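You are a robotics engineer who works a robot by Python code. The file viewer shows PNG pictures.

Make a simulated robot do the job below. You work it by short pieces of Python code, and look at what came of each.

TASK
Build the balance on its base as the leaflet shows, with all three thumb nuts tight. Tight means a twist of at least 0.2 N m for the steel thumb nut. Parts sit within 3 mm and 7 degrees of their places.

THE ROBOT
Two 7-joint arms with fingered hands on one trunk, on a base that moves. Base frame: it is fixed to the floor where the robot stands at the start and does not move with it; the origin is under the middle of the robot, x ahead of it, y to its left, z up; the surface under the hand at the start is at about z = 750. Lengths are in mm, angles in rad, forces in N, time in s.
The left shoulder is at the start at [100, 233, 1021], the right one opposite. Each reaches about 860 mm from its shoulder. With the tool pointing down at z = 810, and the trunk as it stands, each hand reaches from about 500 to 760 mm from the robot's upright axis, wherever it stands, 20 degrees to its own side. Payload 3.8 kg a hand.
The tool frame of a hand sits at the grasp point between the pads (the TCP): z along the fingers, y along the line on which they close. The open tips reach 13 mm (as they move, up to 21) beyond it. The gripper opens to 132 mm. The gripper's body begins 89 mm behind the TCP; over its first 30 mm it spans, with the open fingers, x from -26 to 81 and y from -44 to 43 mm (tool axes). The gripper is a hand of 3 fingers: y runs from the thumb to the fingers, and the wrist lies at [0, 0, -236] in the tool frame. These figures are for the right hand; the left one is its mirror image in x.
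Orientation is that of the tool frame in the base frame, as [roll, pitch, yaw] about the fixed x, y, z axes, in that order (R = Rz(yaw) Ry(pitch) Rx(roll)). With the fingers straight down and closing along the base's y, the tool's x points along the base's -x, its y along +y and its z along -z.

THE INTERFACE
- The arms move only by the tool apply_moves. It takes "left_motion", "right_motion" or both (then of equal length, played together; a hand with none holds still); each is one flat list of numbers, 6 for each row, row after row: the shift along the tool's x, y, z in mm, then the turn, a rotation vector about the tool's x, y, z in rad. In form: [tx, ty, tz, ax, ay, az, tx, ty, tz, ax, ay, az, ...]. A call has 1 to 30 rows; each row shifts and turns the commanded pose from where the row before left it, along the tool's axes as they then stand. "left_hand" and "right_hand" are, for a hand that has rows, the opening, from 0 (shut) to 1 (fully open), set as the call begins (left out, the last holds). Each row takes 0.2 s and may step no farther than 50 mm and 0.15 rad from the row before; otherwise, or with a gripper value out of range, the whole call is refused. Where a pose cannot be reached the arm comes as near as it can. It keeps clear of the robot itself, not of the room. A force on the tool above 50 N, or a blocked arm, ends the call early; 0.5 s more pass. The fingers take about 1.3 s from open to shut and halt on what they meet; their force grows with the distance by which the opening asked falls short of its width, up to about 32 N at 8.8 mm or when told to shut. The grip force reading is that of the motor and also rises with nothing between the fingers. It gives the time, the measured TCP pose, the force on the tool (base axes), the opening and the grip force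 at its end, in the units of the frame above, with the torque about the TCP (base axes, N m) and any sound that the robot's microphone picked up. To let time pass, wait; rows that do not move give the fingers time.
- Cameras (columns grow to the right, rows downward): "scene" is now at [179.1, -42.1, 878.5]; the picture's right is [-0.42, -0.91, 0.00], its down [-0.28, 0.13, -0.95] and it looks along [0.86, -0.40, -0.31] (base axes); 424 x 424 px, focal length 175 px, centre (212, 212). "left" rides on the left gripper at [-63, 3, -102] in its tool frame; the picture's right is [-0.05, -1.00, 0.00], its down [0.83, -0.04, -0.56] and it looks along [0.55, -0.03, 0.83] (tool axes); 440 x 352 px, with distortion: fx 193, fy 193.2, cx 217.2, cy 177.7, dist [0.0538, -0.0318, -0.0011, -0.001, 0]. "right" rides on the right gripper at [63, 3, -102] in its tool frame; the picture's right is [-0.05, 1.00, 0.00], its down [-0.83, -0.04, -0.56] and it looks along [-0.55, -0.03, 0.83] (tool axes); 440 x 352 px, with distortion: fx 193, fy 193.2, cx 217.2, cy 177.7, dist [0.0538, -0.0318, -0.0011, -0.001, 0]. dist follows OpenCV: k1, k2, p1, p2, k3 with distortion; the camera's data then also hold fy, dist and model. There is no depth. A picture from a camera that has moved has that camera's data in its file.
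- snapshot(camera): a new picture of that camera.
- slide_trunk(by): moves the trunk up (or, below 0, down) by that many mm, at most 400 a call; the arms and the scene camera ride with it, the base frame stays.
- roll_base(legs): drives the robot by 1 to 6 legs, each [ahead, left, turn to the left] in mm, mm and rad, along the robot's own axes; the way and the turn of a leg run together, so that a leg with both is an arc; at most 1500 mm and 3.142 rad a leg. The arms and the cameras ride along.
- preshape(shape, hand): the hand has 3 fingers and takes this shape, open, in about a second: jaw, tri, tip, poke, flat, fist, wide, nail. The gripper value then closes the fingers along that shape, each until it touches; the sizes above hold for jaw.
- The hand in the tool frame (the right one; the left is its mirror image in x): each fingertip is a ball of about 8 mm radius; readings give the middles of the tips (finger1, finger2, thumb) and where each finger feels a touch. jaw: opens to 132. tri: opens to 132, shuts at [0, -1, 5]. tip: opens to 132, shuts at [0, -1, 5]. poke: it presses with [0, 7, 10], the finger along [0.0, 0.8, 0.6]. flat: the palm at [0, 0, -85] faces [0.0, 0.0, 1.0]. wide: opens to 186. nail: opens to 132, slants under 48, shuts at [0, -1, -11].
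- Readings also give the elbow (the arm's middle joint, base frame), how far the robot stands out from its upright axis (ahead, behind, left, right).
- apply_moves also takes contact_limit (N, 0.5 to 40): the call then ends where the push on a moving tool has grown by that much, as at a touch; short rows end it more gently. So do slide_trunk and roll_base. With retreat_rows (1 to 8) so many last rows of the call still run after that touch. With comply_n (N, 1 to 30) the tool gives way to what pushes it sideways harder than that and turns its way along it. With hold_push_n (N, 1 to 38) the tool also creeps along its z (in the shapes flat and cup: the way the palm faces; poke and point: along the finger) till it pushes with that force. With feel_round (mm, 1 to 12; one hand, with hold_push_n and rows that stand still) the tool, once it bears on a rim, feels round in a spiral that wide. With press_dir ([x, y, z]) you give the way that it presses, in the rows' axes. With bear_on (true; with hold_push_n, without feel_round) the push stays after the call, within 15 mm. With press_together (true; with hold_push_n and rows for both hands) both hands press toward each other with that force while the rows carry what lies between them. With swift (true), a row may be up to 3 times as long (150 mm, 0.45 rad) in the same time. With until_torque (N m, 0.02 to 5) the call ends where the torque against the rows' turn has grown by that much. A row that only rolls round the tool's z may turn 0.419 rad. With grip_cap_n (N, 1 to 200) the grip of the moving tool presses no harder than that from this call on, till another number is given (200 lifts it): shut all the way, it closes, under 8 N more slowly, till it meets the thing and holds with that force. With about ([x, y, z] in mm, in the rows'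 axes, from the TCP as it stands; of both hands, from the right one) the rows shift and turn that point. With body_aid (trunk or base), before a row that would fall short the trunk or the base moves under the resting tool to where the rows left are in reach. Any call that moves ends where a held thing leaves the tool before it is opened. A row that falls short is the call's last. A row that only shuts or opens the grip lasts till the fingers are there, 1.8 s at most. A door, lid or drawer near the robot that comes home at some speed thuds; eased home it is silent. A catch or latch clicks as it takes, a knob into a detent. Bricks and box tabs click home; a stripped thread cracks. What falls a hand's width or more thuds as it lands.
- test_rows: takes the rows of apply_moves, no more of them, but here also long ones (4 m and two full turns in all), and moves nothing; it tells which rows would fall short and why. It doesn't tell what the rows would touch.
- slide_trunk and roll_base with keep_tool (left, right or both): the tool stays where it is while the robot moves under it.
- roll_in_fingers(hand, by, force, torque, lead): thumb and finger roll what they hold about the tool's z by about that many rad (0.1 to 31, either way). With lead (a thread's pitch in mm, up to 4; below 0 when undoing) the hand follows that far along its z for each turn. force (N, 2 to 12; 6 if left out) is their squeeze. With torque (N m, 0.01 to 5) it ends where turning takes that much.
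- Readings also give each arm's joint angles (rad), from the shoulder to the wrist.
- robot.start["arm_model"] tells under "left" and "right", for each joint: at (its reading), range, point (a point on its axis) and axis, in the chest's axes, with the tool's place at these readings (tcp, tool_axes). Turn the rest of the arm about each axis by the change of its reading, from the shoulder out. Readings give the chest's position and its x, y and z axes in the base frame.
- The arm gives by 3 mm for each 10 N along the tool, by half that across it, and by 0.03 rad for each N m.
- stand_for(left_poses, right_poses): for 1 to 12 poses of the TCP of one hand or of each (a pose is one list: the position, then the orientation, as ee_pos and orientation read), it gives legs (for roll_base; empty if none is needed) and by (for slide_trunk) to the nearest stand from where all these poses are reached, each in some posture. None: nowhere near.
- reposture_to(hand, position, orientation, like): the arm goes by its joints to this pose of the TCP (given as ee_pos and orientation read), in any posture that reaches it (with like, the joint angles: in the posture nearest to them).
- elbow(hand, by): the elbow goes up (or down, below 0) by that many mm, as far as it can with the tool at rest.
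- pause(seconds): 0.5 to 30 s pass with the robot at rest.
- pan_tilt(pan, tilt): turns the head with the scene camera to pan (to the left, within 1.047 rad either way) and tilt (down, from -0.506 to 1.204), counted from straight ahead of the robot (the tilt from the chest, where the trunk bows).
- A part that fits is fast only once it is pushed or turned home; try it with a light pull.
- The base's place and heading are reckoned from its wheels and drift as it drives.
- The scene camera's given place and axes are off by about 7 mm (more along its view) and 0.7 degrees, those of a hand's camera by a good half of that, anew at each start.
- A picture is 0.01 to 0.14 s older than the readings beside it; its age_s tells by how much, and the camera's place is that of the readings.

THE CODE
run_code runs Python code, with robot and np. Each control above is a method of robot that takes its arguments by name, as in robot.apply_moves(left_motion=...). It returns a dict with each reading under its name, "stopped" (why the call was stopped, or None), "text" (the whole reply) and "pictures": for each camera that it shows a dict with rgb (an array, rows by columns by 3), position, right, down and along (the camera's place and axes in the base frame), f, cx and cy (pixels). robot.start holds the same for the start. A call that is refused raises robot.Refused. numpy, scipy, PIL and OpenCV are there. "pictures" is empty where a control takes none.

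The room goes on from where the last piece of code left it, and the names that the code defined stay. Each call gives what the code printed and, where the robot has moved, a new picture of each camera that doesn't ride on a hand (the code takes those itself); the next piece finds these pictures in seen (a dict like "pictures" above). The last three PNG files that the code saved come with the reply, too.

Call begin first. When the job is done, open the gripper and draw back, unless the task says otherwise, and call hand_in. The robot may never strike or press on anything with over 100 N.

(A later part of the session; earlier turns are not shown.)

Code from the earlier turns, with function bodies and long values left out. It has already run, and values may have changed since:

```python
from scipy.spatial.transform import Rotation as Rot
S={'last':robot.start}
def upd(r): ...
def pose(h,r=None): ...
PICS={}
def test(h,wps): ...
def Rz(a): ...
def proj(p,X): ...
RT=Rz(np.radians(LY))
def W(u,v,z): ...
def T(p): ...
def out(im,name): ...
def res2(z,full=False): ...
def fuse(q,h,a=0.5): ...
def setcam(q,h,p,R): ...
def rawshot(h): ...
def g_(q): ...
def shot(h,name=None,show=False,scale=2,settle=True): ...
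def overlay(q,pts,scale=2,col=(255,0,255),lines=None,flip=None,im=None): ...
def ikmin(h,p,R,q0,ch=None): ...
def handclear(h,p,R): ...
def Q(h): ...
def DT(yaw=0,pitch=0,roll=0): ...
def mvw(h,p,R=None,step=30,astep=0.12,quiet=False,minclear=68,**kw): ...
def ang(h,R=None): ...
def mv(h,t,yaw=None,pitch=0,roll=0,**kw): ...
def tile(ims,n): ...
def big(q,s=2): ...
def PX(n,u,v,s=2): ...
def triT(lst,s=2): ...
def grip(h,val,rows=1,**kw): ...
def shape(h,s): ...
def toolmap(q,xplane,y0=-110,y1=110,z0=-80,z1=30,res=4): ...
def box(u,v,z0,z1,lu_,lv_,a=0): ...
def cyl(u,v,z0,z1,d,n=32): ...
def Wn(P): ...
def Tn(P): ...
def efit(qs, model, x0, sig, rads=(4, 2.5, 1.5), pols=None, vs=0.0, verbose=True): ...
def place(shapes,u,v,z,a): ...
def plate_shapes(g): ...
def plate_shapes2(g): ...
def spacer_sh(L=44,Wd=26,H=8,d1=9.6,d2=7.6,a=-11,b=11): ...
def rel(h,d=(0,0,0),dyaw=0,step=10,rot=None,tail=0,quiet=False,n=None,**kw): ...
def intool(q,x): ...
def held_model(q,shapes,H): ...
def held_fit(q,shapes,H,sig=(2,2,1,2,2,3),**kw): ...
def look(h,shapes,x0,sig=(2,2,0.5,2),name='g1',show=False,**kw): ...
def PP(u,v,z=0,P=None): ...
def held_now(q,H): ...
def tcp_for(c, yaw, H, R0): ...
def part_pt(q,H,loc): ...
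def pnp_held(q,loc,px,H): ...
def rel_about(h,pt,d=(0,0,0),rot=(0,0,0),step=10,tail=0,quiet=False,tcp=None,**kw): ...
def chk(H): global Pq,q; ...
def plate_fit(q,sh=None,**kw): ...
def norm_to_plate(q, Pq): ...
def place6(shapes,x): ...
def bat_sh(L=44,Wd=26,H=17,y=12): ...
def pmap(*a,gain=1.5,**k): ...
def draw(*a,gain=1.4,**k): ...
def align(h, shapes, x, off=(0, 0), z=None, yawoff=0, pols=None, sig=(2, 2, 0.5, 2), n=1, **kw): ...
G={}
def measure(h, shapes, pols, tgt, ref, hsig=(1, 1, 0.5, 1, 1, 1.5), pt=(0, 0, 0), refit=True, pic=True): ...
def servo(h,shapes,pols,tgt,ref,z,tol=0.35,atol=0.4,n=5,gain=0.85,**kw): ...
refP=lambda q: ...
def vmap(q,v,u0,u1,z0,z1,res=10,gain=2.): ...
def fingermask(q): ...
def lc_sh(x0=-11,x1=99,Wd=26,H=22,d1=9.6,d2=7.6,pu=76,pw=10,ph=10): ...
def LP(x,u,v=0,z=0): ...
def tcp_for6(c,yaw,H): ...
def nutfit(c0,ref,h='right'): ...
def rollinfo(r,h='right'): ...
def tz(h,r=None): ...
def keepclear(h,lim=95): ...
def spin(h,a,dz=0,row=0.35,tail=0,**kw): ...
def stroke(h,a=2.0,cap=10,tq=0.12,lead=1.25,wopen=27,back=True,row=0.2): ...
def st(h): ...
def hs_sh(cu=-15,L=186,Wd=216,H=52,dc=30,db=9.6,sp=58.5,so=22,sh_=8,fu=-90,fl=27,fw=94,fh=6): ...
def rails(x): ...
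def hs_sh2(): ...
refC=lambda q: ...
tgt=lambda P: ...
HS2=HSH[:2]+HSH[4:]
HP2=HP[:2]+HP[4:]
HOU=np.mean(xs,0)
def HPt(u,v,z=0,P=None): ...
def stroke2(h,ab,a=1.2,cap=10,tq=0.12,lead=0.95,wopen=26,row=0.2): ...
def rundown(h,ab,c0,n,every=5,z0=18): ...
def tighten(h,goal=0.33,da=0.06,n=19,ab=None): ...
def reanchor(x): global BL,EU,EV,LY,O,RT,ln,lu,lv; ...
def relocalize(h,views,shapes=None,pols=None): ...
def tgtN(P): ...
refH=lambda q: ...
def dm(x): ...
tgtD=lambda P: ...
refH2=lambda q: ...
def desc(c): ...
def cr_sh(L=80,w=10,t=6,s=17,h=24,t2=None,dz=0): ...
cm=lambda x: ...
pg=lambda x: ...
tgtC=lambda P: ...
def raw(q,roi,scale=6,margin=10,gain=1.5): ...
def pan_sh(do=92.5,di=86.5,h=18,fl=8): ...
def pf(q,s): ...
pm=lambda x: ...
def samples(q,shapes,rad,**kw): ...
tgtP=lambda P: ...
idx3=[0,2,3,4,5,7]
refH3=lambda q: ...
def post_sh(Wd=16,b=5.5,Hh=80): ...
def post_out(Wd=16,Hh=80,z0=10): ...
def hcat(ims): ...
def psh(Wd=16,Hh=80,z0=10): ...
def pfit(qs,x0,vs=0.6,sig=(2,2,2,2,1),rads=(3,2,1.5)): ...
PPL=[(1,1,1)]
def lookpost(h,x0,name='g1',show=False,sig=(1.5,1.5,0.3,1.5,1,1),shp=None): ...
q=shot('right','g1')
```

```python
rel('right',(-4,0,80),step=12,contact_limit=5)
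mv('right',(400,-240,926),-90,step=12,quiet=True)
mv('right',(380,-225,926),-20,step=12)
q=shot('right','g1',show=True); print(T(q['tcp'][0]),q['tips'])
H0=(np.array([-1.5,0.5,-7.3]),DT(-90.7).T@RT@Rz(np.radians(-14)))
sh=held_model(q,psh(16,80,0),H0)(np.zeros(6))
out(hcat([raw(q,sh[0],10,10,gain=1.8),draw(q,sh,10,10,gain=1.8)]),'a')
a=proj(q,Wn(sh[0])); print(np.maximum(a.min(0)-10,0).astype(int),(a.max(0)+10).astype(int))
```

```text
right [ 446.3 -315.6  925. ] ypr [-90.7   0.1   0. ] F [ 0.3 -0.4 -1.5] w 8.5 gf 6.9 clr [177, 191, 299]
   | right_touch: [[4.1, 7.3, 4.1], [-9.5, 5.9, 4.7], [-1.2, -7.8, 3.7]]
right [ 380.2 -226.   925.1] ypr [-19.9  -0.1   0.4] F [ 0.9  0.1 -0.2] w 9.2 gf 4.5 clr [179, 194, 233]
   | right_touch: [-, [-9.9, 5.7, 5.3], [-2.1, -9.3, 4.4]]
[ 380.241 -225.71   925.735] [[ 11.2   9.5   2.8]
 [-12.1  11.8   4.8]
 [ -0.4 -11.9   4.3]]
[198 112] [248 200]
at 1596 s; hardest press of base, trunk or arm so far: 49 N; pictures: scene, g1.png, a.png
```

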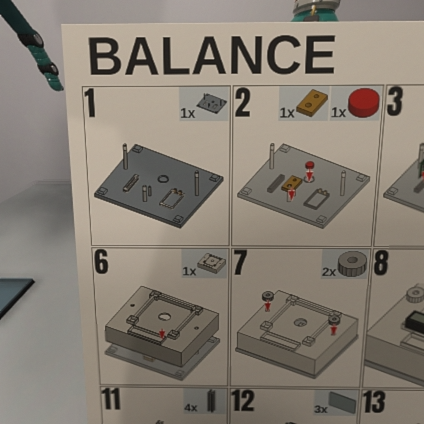

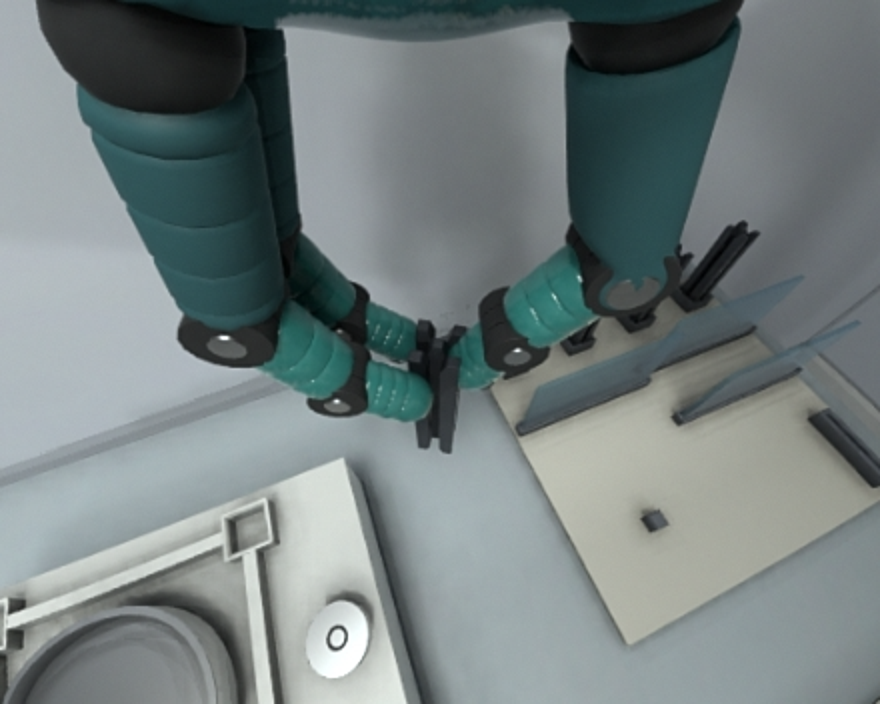

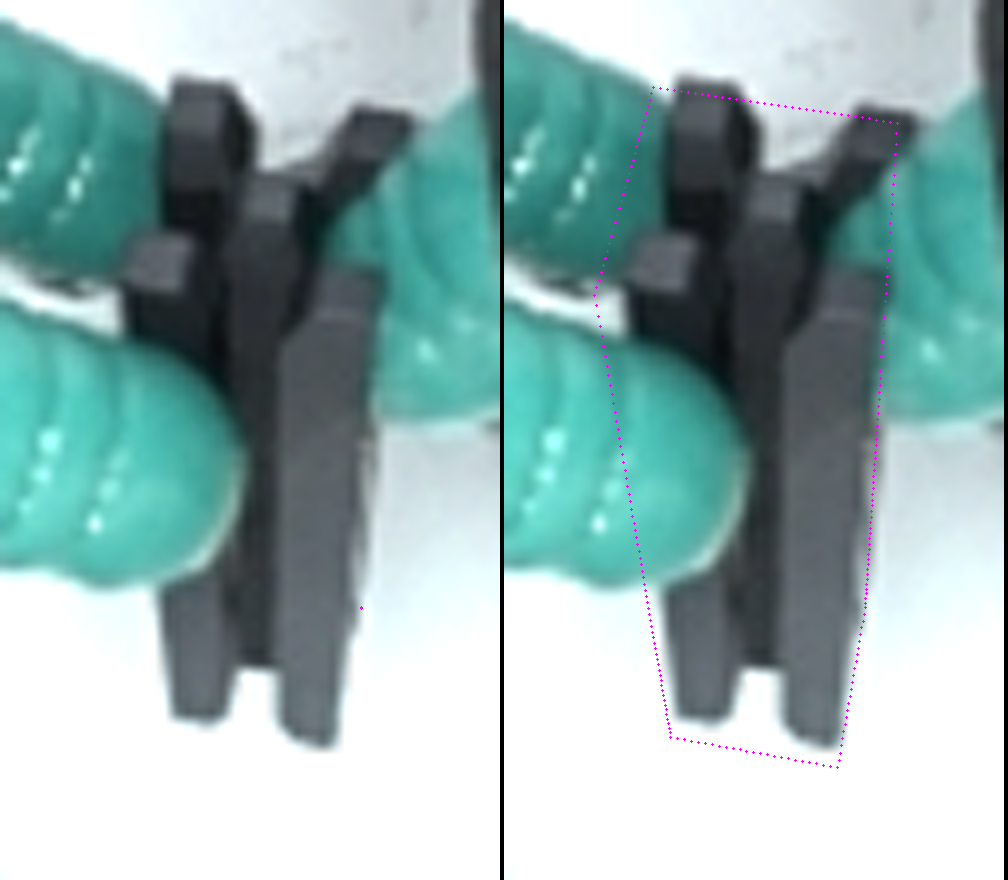

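```python
def unflip(P,x1,y1,s=10): P=np.array(P,float); return np.c_[x1-(P[:,0]+.5)/s-.5,y1-(P[:,1]+.5)/s-.5]
px=unflip([(175,76),(413,118),(372,315),(120,280),(172,716),(337,746)],248,200)
# local frame: as the post stood in the rack; camera was on its +v side
loc=np.array([[8,-8,0],[-8,-8,0],[-8,8,0],[8,8,0],[8,8,-80],[-8,8,-80]],float)
H=pnp_held(q,loc,px,H0); print(held_now(q,H),H[0])
print(test('left',[(W(380,60,900),DT(90,-30))]))
```

```text
pnp [-3.02  -1.575  3.156 -0.758 -0.009  0.098] 0.37743039413231827
(array([ 384.125, -228.298,  929.855]), array([ 0.468, -1.097, 56.613])) [-4.52  -1.075 -4.144]
every row is in reach
left fingertips at the last pose, as now bent (base frame): [[541.0, -299.0, 889.0], [535.0, -319.0, 901.0], [675.0, -344.0, 896.0]]
at 1596 s; hardest press of base, trunk or arm so far: 49 N; pictures: scene
```

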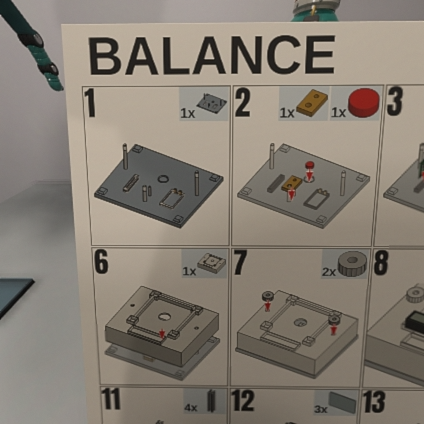

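```python
def rotH(H,k): return (H[0],H[1]@Rz(np.radians(90*k)))
H=rotH(H,-1); print(held_now(q,H)); G['H']=H
SK=(58,-58)
c=HPt(*SK,80+30); p,R=tcp_for(c,HOU[3],H,pose('right')[1]); print(T(p),ang('right',R))
mvw('right',p,R,step=10,astep=0.06)
mv('left',(386,80,930),90,-15,quiet=True); mv('left',(386,-15,880),90,-30,step=15,contact_limit=4)
ql=shot('left','o1',show=True); q=shot('right','g1')
sh=held_model(q,psh(16,80,0),H)(np.zeros(6))
out(hcat([draw(q,sh,8,16,gain=1.5),draw(ql,sh,8,16,gain=1.5)]),'a')
```

```text
(array([ 384.125, -228.298,  929.855]), array([  1.097,   0.468, -33.378]))
[ 381.693 -126.072  923.656] [12.636 -0.229  0.378]
right [ 380.8 -125.1  924.6] ypr [12.9 -0.3  0. ] F [ 0.   0.2 -0.5] w 8.9 gf 4.9 clr [169, 190, 235]
   | right_touch: [-, [-10.1, 5.3, 5.0], [-1.9, -9.4, 4.6]]
left [385.5 -16.5 879.5] ypr [ 89.8 -29.6   0.3] F [0.4 0.2 0.3] w 122.6 gf 0.0 clr [289, 261, 246]
at 1607 s; hardest press of base, trunk or arm so far: 49 N; pictures: scene, o1.png, a.png
```

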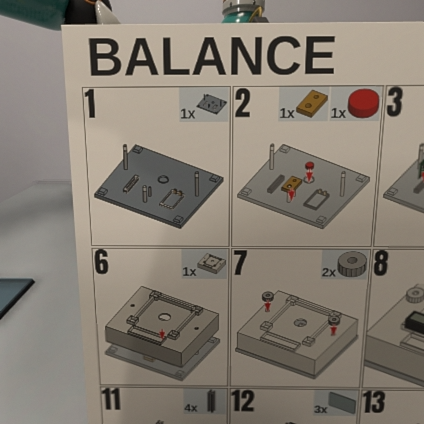

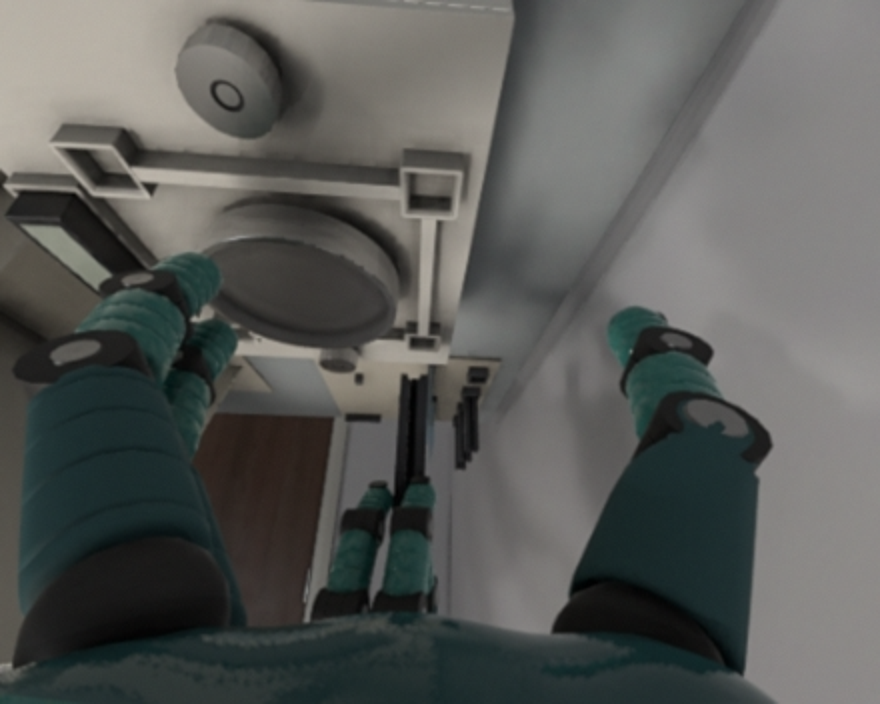

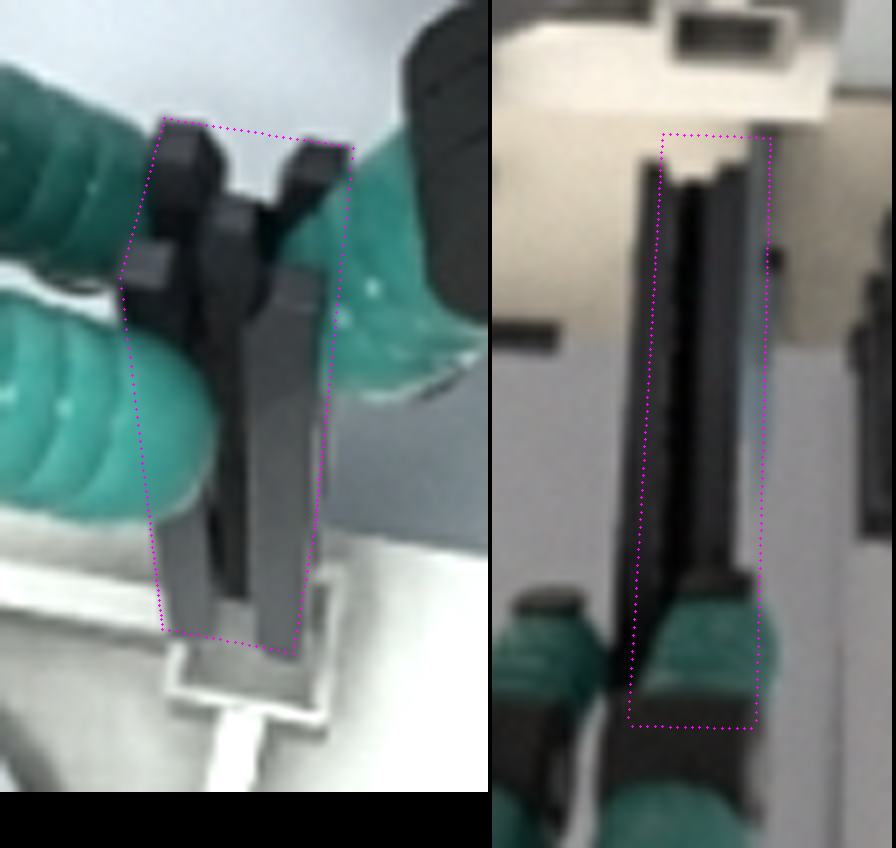

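```python
def normH(q,loc=None,idx=None):
    # shift/turn the camera so that the housing reads HOU
    idx=idx or idx3
    P=efit([q],lambda x:place([HS2[i] for i in idx],*x),HOU,[1.5,1.5,1.5,0.3],rads=(3,2,1.2),pols=[HP2[i] for i in idx],verbose=False)
    q2=dict(q); a=(HPt(*loc,0) - HPt(*loc,0,P)) if loc is not None else HOU[:3]-P[:3]
    q2['position']=q['position']+RT@a; q2['shift']=a; return q2,P
PB=[box(0,0,-79.5,0,15.8,15.8)]
def pose6(q,H):
    c,a=held_now(q,H); return np.r_[c,a[2],a[0],a[1]]
def H_from(q,x):
    p,R=q['tcp']; return R.T@(W(*x[:3])-p), R.T@RT@Rot.from_euler('xyz',[x[4],x[5],x[3]],degrees=True).as_matrix()
ray_=np.array([-63,-3,102.]); ray_/=np.linalg.norm(ray_)
H1=(H[0]-ray_*4.3,H[1])
qn,P=normH(q,SK); qln,Pl=normH(ql,SK); print(P-HOU,Pl-HOU,qn['shift'],qln['shift'])
x0=pose6(q,H1); x0[:3]+=qn['shift']
x=efit([qn,qln],lambda x:place6(PB,x),x0,[1.5,1,1.5,1,1,1],rads=(2.5,1.5,1.2),pols=PPL)
bot=place6([np.array([[0,0,-80.]])],x)[0][0]; print('bottom - socket',bot-HPt(*SK,0),'yaw',x[3]-HOU[3])
skt=lambda SK:place([box(SK[0],SK[1],9.4,9.5,17.3,17.3)],*HOU)
out(hcat([draw(qq,place6(PB,x)+skt(SK),8,12,gain=1.4) for qq in (qn,qln)]),'a')
```

```text
[-0.645 -0.442 -1.415 -0.016] [-1.376  0.497 -0.46  -0.108] [0.662 0.458 1.415] [ 1.487 -0.389  0.46 ]
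fit [ 383.2  -125.61  932.7    -0.35    0.22    0.4 ] sd [0.18 0.48 0.29 0.6  0.43 0.18] n [51, 80] rms 0.17 
bottom - socket [-3.711  0.86  34.932] yaw 0.40750447823473773
at 1607 s; hardest press of base, trunk or arm so far: 49 N; pictures: a.png
```

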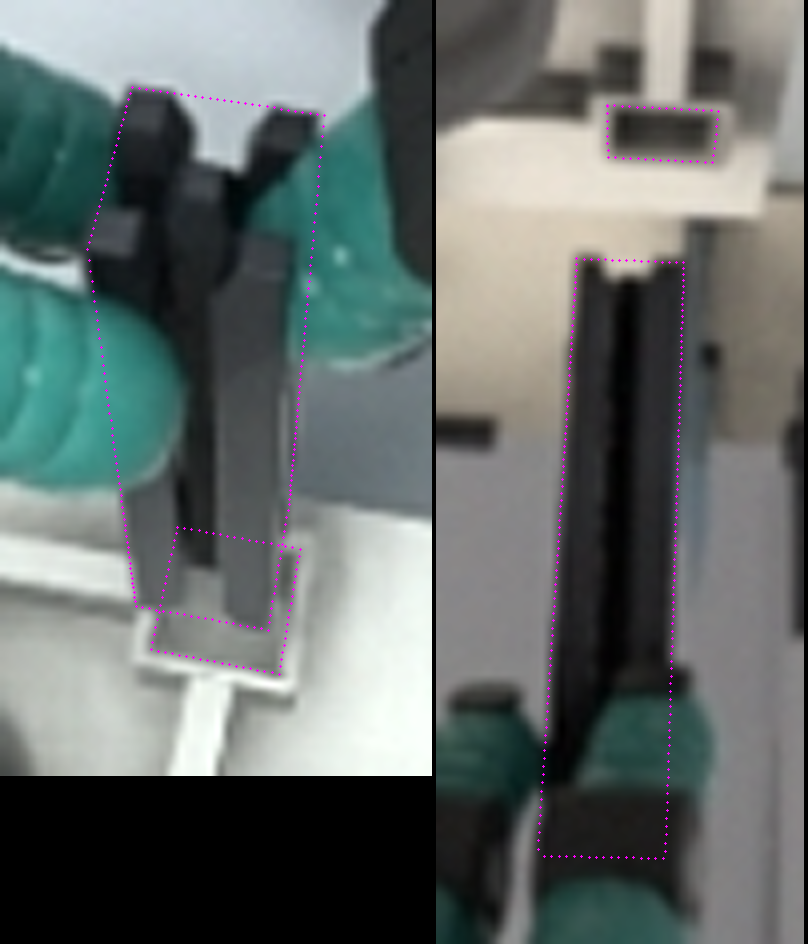

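```python
xs=x.copy(); xs[:3]-=qn['shift']; G['H']=H_from(q,xs); print(G['H'][0])
def meas2(SK,h='right',o='left',shapes=None,pols=None,sig=(0.8,0.8,0.8,0.7,0.5,0.5),upd_=True,rads=(2,1.5,1.2)):
    shapes=shapes or PB; pols=pols or PPL
    q=shot(h,'g1'); ql=shot(o,'o1',settle=False)
    qn,P=normH(q,SK); qln,Pl=normH(ql,SK)
    x0=pose6(q,G['H']); x0[:3]+=qn['shift']
    x=efit([qn,qln],lambda x:place6(shapes,x),x0,sig,rads=rads,pols=pols,verbose=False)
    xs=x.copy(); xs[:3]-=qn['shift']
    if upd_: G['H']=H_from(q,xs)
    G.update(q=q,qn=qn,qln=qln,x=x,xs=xs)
    return x
def postmeas(SK,**k):
    x=meas2(SK,**k); bot=place6([np.array([[0,0,-80.]])],x)[0][0]; e=bot-HPt(*SK,0); G['bot']=bot-G['qn']['shift']; ea=(x[3]-HOU[3]+45)%90-45
    print('  foot err',e.round(2),'yaw %.1f'%ea,'tilt',x[4:].round(1),'held',G['H'][0].round(1),'F',(RT.T@np.array(S['last']['right_mean force'])).round(1),'gf',S['last']['right_grip_force']); return e,ea,x
def postshow(SK,name='a'): out(hcat([draw(qq,place6(PB,G['x'])+skt(SK),8,12,gain=1.4) for qq in (G['qn'],G['qln'])]),name)
def postservo(SK,z,n=5,tol=0.4):
    for i in range(n):
        e,ea,x=postmeas(SK)
        nz=Rot.from_euler('xyz',[x[4],x[5],x[3]],degrees=True).as_matrix()[:,2]; rv=np.degrees(np.cross(nz,[0,0,1]))
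        if np.hypot(*e[:2])<tol and abs(ea)<1.2 and abs(e[2]-z)<1.5 and np.linalg.norm(rv)<1.2: break
        rot=np.r_[rv[:2]*0.8 if np.linalg.norm(rv)>0.9 else [0,0],-ea*0.85 if abs(ea)>0.8 else 0]
        if i<n-1: rel_about('right',G['bot'],(-e[0]*0.85,-e[1]*0.85,z-e[2]),rot,step=4,quiet=True,tcp=G['q']['tcp'],contact_limit=3)
    return e
e=postservo(SK,13); postshow(SK)
```

```text
[-2.2   -1.109 -7.346]
  foot err [-3.69  0.85 34.84] yaw 0.5 tilt [0.2 0.4] held [-2.2 -1.1 -7.2] F [ 0.3 -0.  -0.2] gf 4.3
  foot err [ 0.33  0.54 13.85] yaw 0.5 tilt [0.2 0.5] held [-2.3 -1.2 -7.2] F [-0.1 -0.1 -0.1] gf 4.6
  foot err [ 0.12 -0.3  12.11] yaw 0.3 tilt [0.3 0.6] held [-2.4 -1.1 -7.2] F [-0.  -0.  -0.1] gf 5.2
at 1611 s; hardest press of base, trunk or arm so far: 49 N; pictures: scene, a.png
```

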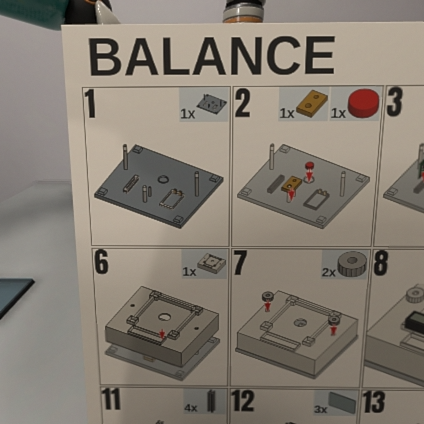

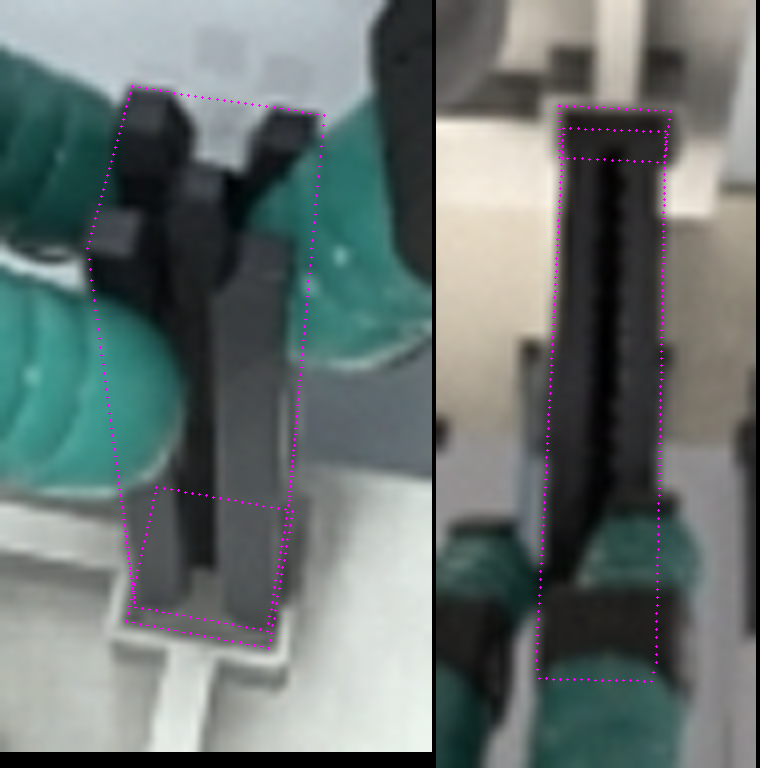

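```python
r=rel('right',(0,0,-6),step=0.8,contact_limit=1.8)
e,ea,x=postmeas(SK); postshow(SK)
```

```text
right [ 384.5 -127.3  897.8] ypr [12.9 -0.3  0. ] F [ 0.2  0.1 -0.2] w 8.9 gf 4.4 clr [158, 178, 239]
   | right_touch: [-, [-10.0, 6.2, 5.1], [-1.8, -8.8, 4.4]]
  foot err [-0.2  -0.32  7.68] yaw 0.1 tilt [0.2 0.9] held [-2.4 -1.  -7.2] F [-0.1 -0.  -0.4] gf 4.0
at 1614 s; hardest press of base, trunk or arm so far: 49 N; pictures: scene, a.png
```

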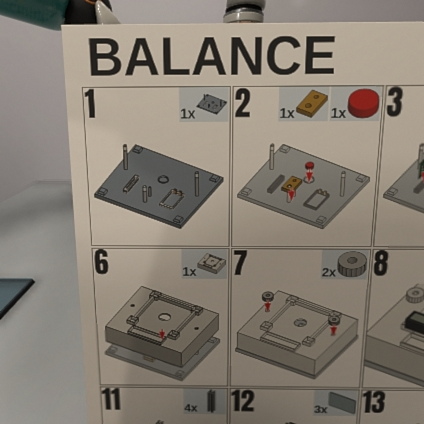

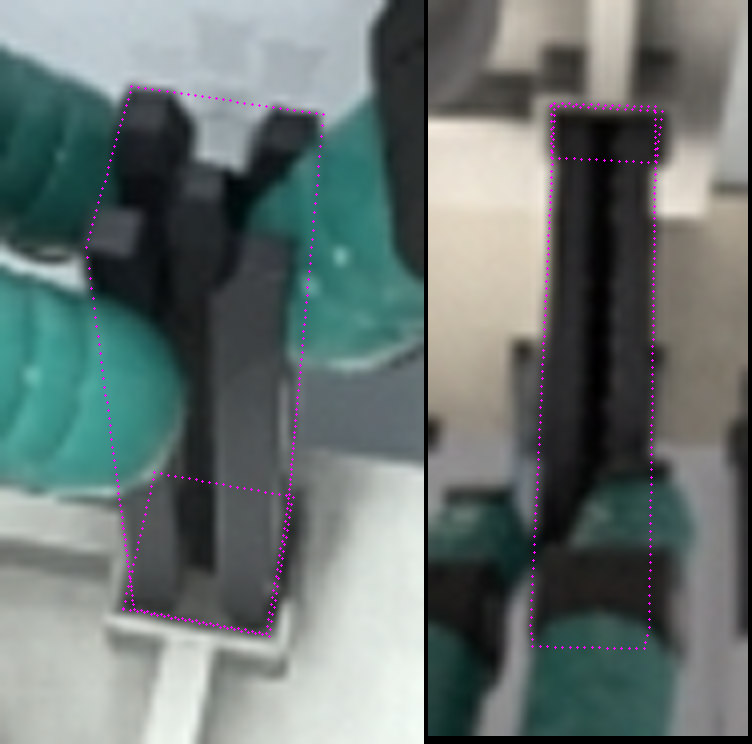

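```python
r=rel('right',(0,0,-10),step=0.8,contact_limit=1.8)
PB0=PB; PB=[box(0,0,-70.5,0,15.8,15.8)]
e,ea,x=postmeas(SK); postshow(SK); PB=PB0
```

```text
STOPPED stopped in row 12 (right hand): the force on the tool changed by as much as was asked; the commanded pose now lies on the row's line, as far along as the tool got
right [ 383.2 -124.7  889.5] ypr [12.9 -0.2  0. ] F [0.4 1.  0.9] w 8.9 gf 4.7 clr [155, 174, 238]
   | right_touch: [-, [-9.8, 6.6, 5.3], [-0.8, -9.4, 3.7]]
  foot err [-0.14  0.42  0.  ] yaw 0.2 tilt [-0.   0.7] held [-2.6 -1.6 -7.1] F [-0.1 -0.3  1. ] gf 4.3
at 1617 s; hardest press of base, trunk or arm so far: 49 N; pictures: scene, a.png
```

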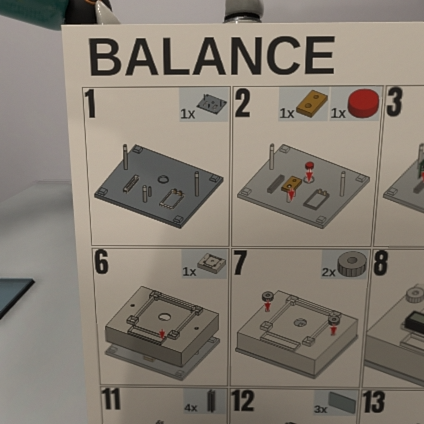

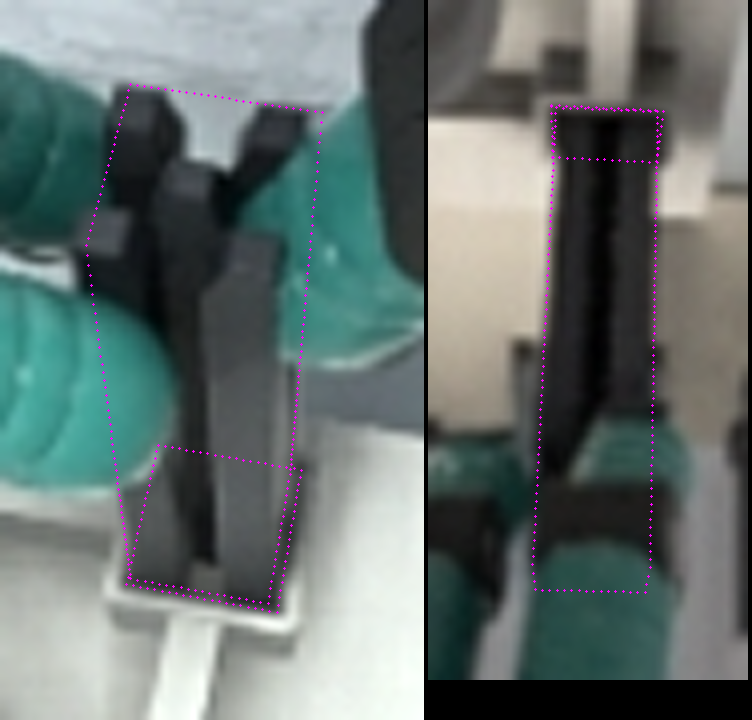

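```python
grip('right',34/132,rows=5); st('right')
rel('right',(0,0,30),step=5,contact_limit=2.5)
PB1=[box(0,0,-70.5,0,15.8,15.8)]
def postcheck(SK,views=('right','left')):
    qs_=[normH(shot(h,'g1' if h=='right' else 'o1'),SK)[0] for h in views]
    x=efit(qs_,lambda x:place6(PB1,x),[*HPt(*SK,80),HOU[3],0,0],[1.5,1.5,1.5,1.5,1.5,1.5],rads=(3,2,1.2),pols=PPL,verbose=False)
    print('post top err',(x[:3]-HPt(*SK,80)).round(2),'yaw %.1f'%(x[3]-HOU[3]),'tilt',x[4:].round(1))
    out(hcat([draw(qq,place6(PB1,x),8,12,gain=1.4) for qq in qs_]),'a'); return x
x=postcheck(SK)
```

```text
right [ 383.2 -124.5  889.3] ypr [12.9 -0.2  0. ] F [ 0.  -0.1  0.3] w 34.3 gf 0.0 clr [154, 173, 237]
right [ 384.6 -126.7  919.2] ypr [12.9 -0.2  0. ] F [ 0.4 -0.8 -0.4] w 34.3 gf 0.1 clr [164, 185, 238]
post top err [ 0.54 -0.11 -0.36] yaw 0.1 tilt [-0.3  0.2]
at 1622 s; hardest press of base, trunk or arm so far: 49 N; pictures: scene, a.png
```

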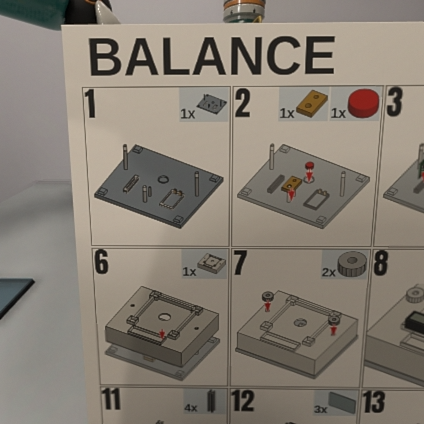

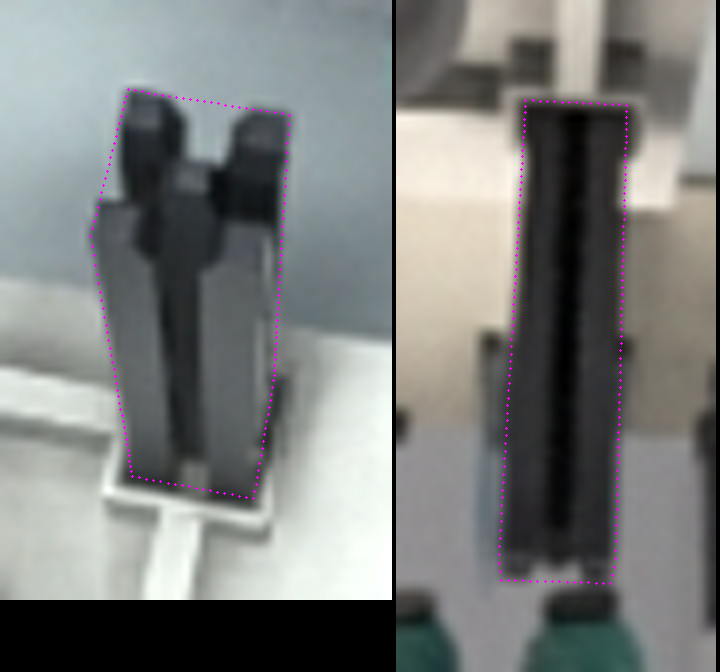

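```python
import re
def touches(h,n=3):
    o=[]
    for i in range(n):
        r=upd(robot.pause(seconds=0.5)); l=[l for l in r['text'].split('\n') if h+'_touch' in l]
        if not l: o.append(np.full((3,3),np.nan)); continue
        o.append(np.array(eval(re.sub(r'(?<=[\[ ])-(?=[,\]])','[np.nan]*3',l[0].split(':',1)[1].strip())),float))
    return np.nanmean(o,0) if not np.isnan(o).all() else o[0]
def topost(u,v,zg=827):
    grip('right',32/132,rows=3)
    mv('right',(u-6,v,930),-90.8,step=25,quiet=True)
    mv('right',(u-1,v,870),-90.8,step=15,quiet=True)
    mv('right',(u,v,856),-90.8,step=5,contact_limit=3,quiet=True)
    q,x,t=lookpost('right',[u,v,837,-0.8],sig=(1.5,0.7,0.3,1.5,0.4,0.4))
    rel('right',(x[0]-t[0],x[1]-t[1],-10),step=4,contact_limit=3,quiet=True)
    q=shot('right','g1'); t=T(q['tcp'][0])
    r=rel('right',(x[0]-t[0],x[1]-t[1],zg-t[2]),step=3,contact_limit=3)
    q=shot('right','g1'); t=T(q['tcp'][0]); print('part-tcp',(x[:3]-t).round(2)); return x
rel('right',(0,0,15),quiet=True)
mv('right',(400,-250,940),-45,quiet=True)
xp=topost(448.9,-375.7)
grip('right',0,rows=6,grip_cap_n=3); st('right'); print(touches('right'),S['last']['right_fingertips'])
q=shot('right','g2')
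out(hcat([raw(PICS[n],box(xp[0],xp[1],757,842,50,30),7,4,gain=2.0) for n in ('g1','g2')]),'a')
```

```text
fit [ 449.69 -375.07  836.95   -0.91    0.28   -0.22] sd [0.1  0.32 0.25 0.75 0.27 0.31] n [70] rms 0.29 
  tcp [ 449.7 -376.7  855.6] part-tcp [  0.04   1.67 -18.6 ] yaw [-91.19  -0.01   0.46]
right [ 450.2 -375.3  829.9] ypr [-91.2  -0.1   0.5] F [-0.  -0.3  0.3] w 31.8 gf 0.0 clr [138, 145, 302]
part-tcp [-0.19  0.42  7.26]
right [ 450.2 -375.8  829.2] ypr [-91.2  -0.1   0.5] F [-0.   0.   0.3] w 11.6 gf 2.7 clr [137, 144, 302]
   | right_touch: [[7.8, 10.4, 5.2], [-8.0, 8.5, 4.9], [0.4, -6.0, 5.5]]
[[ 7.667  9.833  4.8  ]
 [-8.067  8.633  4.9  ]
 [ 0.1   -5.633  4.867]] [[12.3, 16.7, 4.7], [-11.8, 14.5, 5.0], [0.1, -13.0, 3.7]]
at 1640 s; hardest press of base, trunk or arm so far: 49 N; pictures: scene, a.png
```

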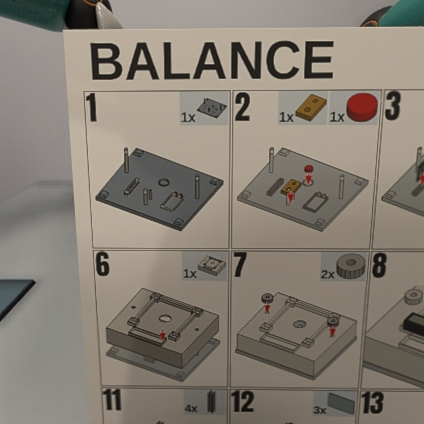

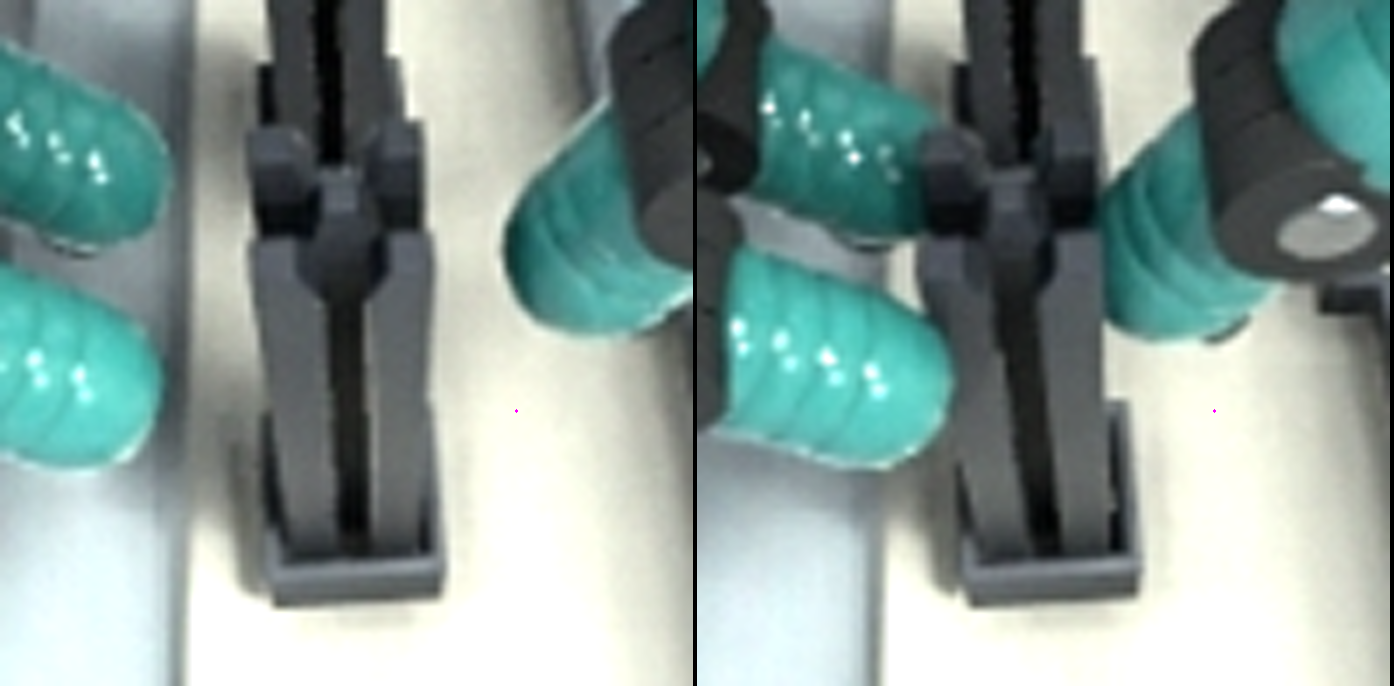

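```python
rel('right',(-1.8,0,0),quiet=True)
grip('right',0,rows=3,grip_cap_n=6.5); st('right'); print(touches('right'),S['last']['right_fingertips'])
q=shot('right','g1')
rel('right',(0,0,17),step=1.5,contact_limit=4); print(touches('right'),S['last']['right_fingertips'])
q=shot('right','g2')
out(hcat([raw(PICS[n],box(xp[0],xp[1],757,858,50,30),7,4,gain=2.0) for n in ('g1','g2')]),'a')
```

```text
right [ 447.9 -374.1  829.2] ypr [-91.2   0.1   0.5] F [ 0.6 -0.4  2.1] w 10.0 gf 6.6 clr [138, 145, 299]
   | right_touch: [[7.8, 9.6, 4.7], [-8.0, 9.2, 5.0], [3.1, -6.7, 4.3]]
[[ 7.933 10.1    5.067]
 [-8.167  8.867  4.833]
 [ 3.133 -6.2    4.1  ]] [[12.1, 15.3, 4.8], [-11.6, 14.3, 5.5], [0.1, -13.0, 3.7]]
right [ 447.1 -374.5  846.2] ypr [-91.2   0.1   0.5] F [-0.9  0.5  0.3] w 8.1 gf 6.0 clr [146, 153, 299]
   | right_touch: [[8.0, 8.2, 4.6], [-8.0, 7.1, 4.4], [-0.3, -5.6, 2.2]]
[[ 7.9    8.067  5.167]
 [-8.233  6.933  5.067]
 [ 0.2   -5.2    2.667]] [[12.5, 13.1, 4.7], [-12.1, 11.5, 5.5], [-0.2, -11.2, 3.7]]
at 1648 s; hardest press of base, trunk or arm so far: 49 N; pictures: scene, a.png
```

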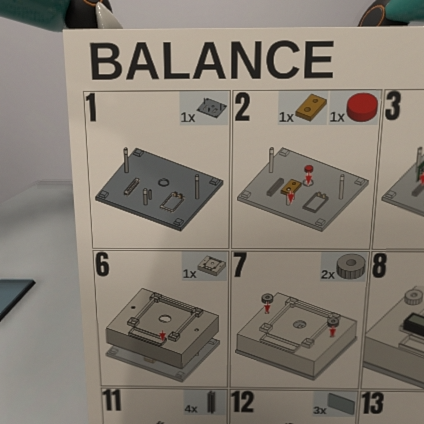

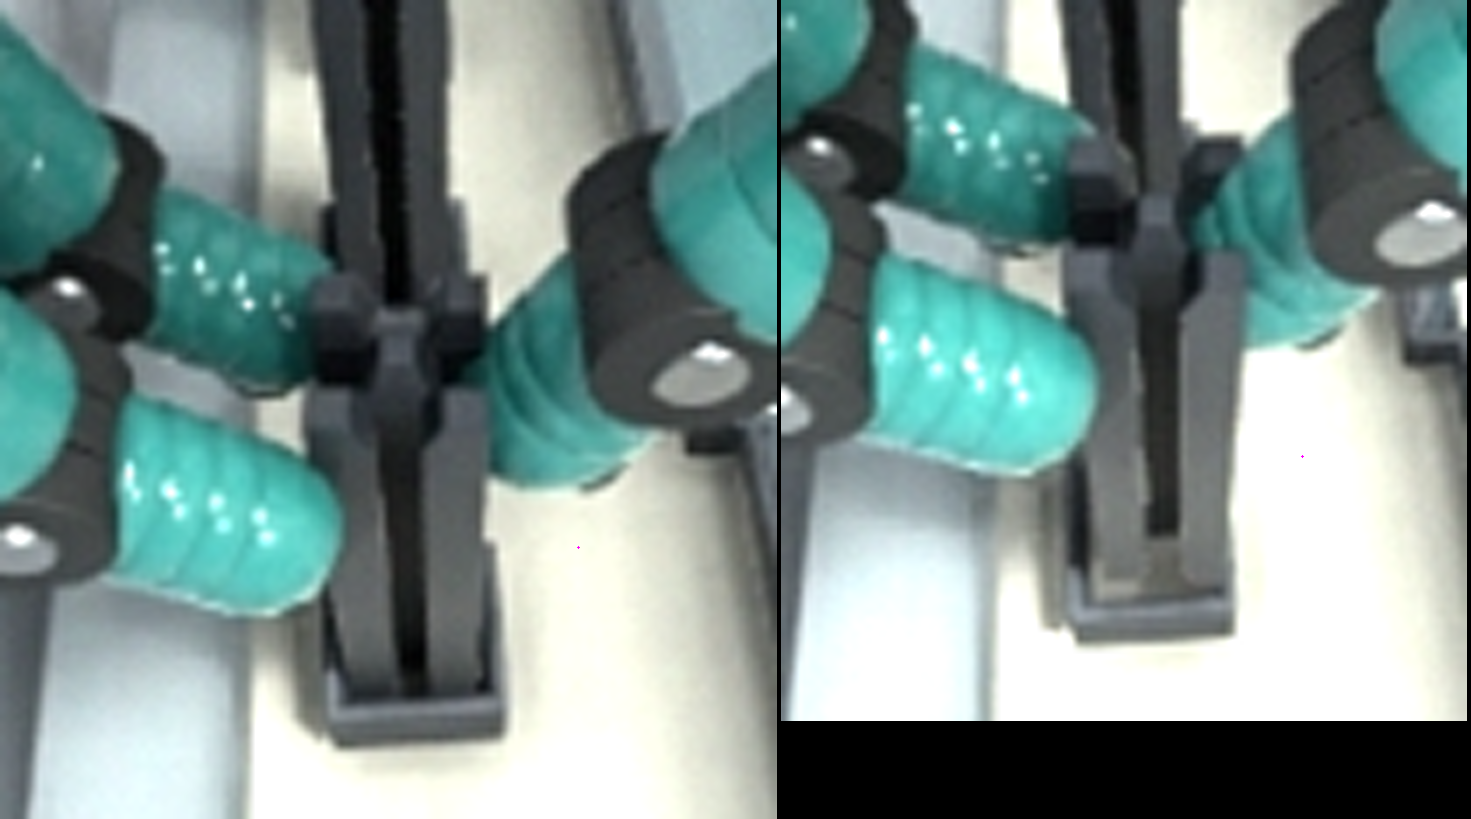

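```python
def heldpost0():
    mv('right',(pose_T('right')[0]-4,pose_T('right')[1],926),step=12,contact_limit=5,quiet=True)
pose_T=lambda h:T(pose(h)[0])
def carrypost(SK,uL,H0):
    t=pose_T('right'); mv('right',(t[0]-4,t[1],926),step=12,contact_limit=5,quiet=True)
    mv('right',(380,-235,926),-50,step=14,astep=0.07,quiet=True)
    mv('right',(350,-225,926),0,step=14,astep=0.07)
    q=shot('right','g1'); H,sh=held_fit(q,PB,H0,sig=(1,2,0.3,2,2,5),pols=PPL,rads=(3,2,1.5)); print(held_now(q,H),H[0])
    out(draw(q,sh,10,10,gain=1.8),'b'); G['H']=H; return H
H0=(np.array([0,-1,-7.3]),DT(0).T@RT)
H=carrypost((-58,-58),285,H0)
```

```text
right [ 349.8 -225.7  926.2] ypr [-0.3 -0.1  0.4] F [ 0.3 -0.3  0. ] w 8.2 gf 6.3 clr [179, 191, 206]
   | right_touch: [[7.5, 7.9, 5.4], [-8.2, 7.2, 5.3], [0.1, -4.6, 2.5]]
fit [ 0.13  0.01 -0.05 -0.54  0.05  1.74] sd [0.27 0.27 0.24 0.22 0.25 1.6 ] n [57] rms 0.18 
(array([ 350.076, -225.874,  933.773]), array([ 0.874,  0.175, -1.723])) [ 0.128 -0.994 -7.346]
at 1659 s; hardest press of base, trunk or arm so far: 49 N; pictures: scene, b.png
```

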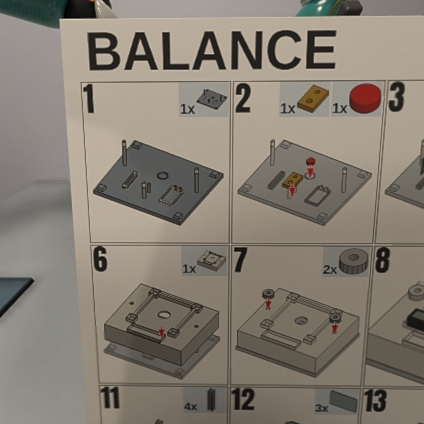

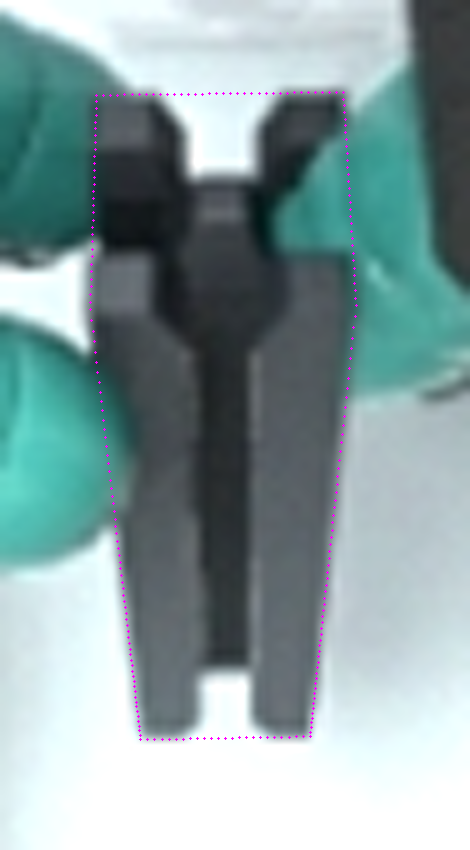

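```python
SK=(-58,-58)
grip('left',100/132,rows=2)
mv('left',(300,0,885),90,-30,step=20,contact_limit=4)
p,R=tcp_for(HPt(*SK,80+33),HOU[3],G['H'],pose('right')[1]); print(handclear('right',p,R),handclear('right',p-[0,0,33],R))
mvw('right',p,R,step=12,astep=0.06)
e,ea,x=postmeas(SK,sig=(1.2,1.2,1,1,1,1),rads=(3,2,1.2)); postshow(SK,'b')
e=postservo(SK,13); postshow(SK)
```

```text
left [299.   -2.4 885.6] ypr [ 90.2 -30.    0.2] F [-1.  -0.3  0.3] w 98.4 gf 0.0 clr [312, 212, 168]
(np.float64(46.18171122329353), np.float64(310.7110849101229)) (np.float64(40.14058291343193), np.float64(310.7110849101229))
right [ 271.  -120.9  924.1] ypr [ 0.6 -0.5  0.3] F [ 0.  -0.5  0. ] w 9.0 gf 7.2 clr [179, 193, 126]
   | right_touch: [[7.9, 7.9, 5.0], [-8.0, 7.1, 3.3], [0.2, -4.6, 3.0]]
  foot err [ 0.9   3.46 34.95] yaw -1.6 tilt [ 1.3 -0.6] held [ 0.9 -1.1 -8.2] F [ 0.3  0.2 -0.6] gf 6.8
  foot err [ 1.13  3.28 35.13] yaw -2.1 tilt [ 1.4 -0.8] held [ 1.1 -1.2 -8.4] F [-0.1  0.1 -0.4] gf 6.5
  foot err [ 1.42  1.03 12.83] yaw -0.1 tilt [ 0.4 -0.3] held [ 1.1 -1.2 -8.5] F [ 0.2 -0.1 -0.2] gf 6.6
  foot err [-0.47 -1.17 13.1 ] yaw -0.0 tilt [-0.2  0.1] held [ 1.6 -1.5 -8.7] F [ 0.2 -0.2 -0.4] gf 6.9
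  foot err [-0.6  -0.18 13.18] yaw -0.0 tilt [-0.4  0.3] held [ 1.4 -1.3 -9. ] F [ 0.5 -0.1 -0.4] gf 6.4
  foot err [-0.67 -0.8  13.18] yaw -0.1 tilt [-0.9  0.4] held [ 1.3 -1.1 -9. ] F [-0.4 -0.3 -0.1] gf 6.7
at 1674 s; hardest press of base, trunk or arm so far: 49 N; pictures: scene, b.png, a.png
```

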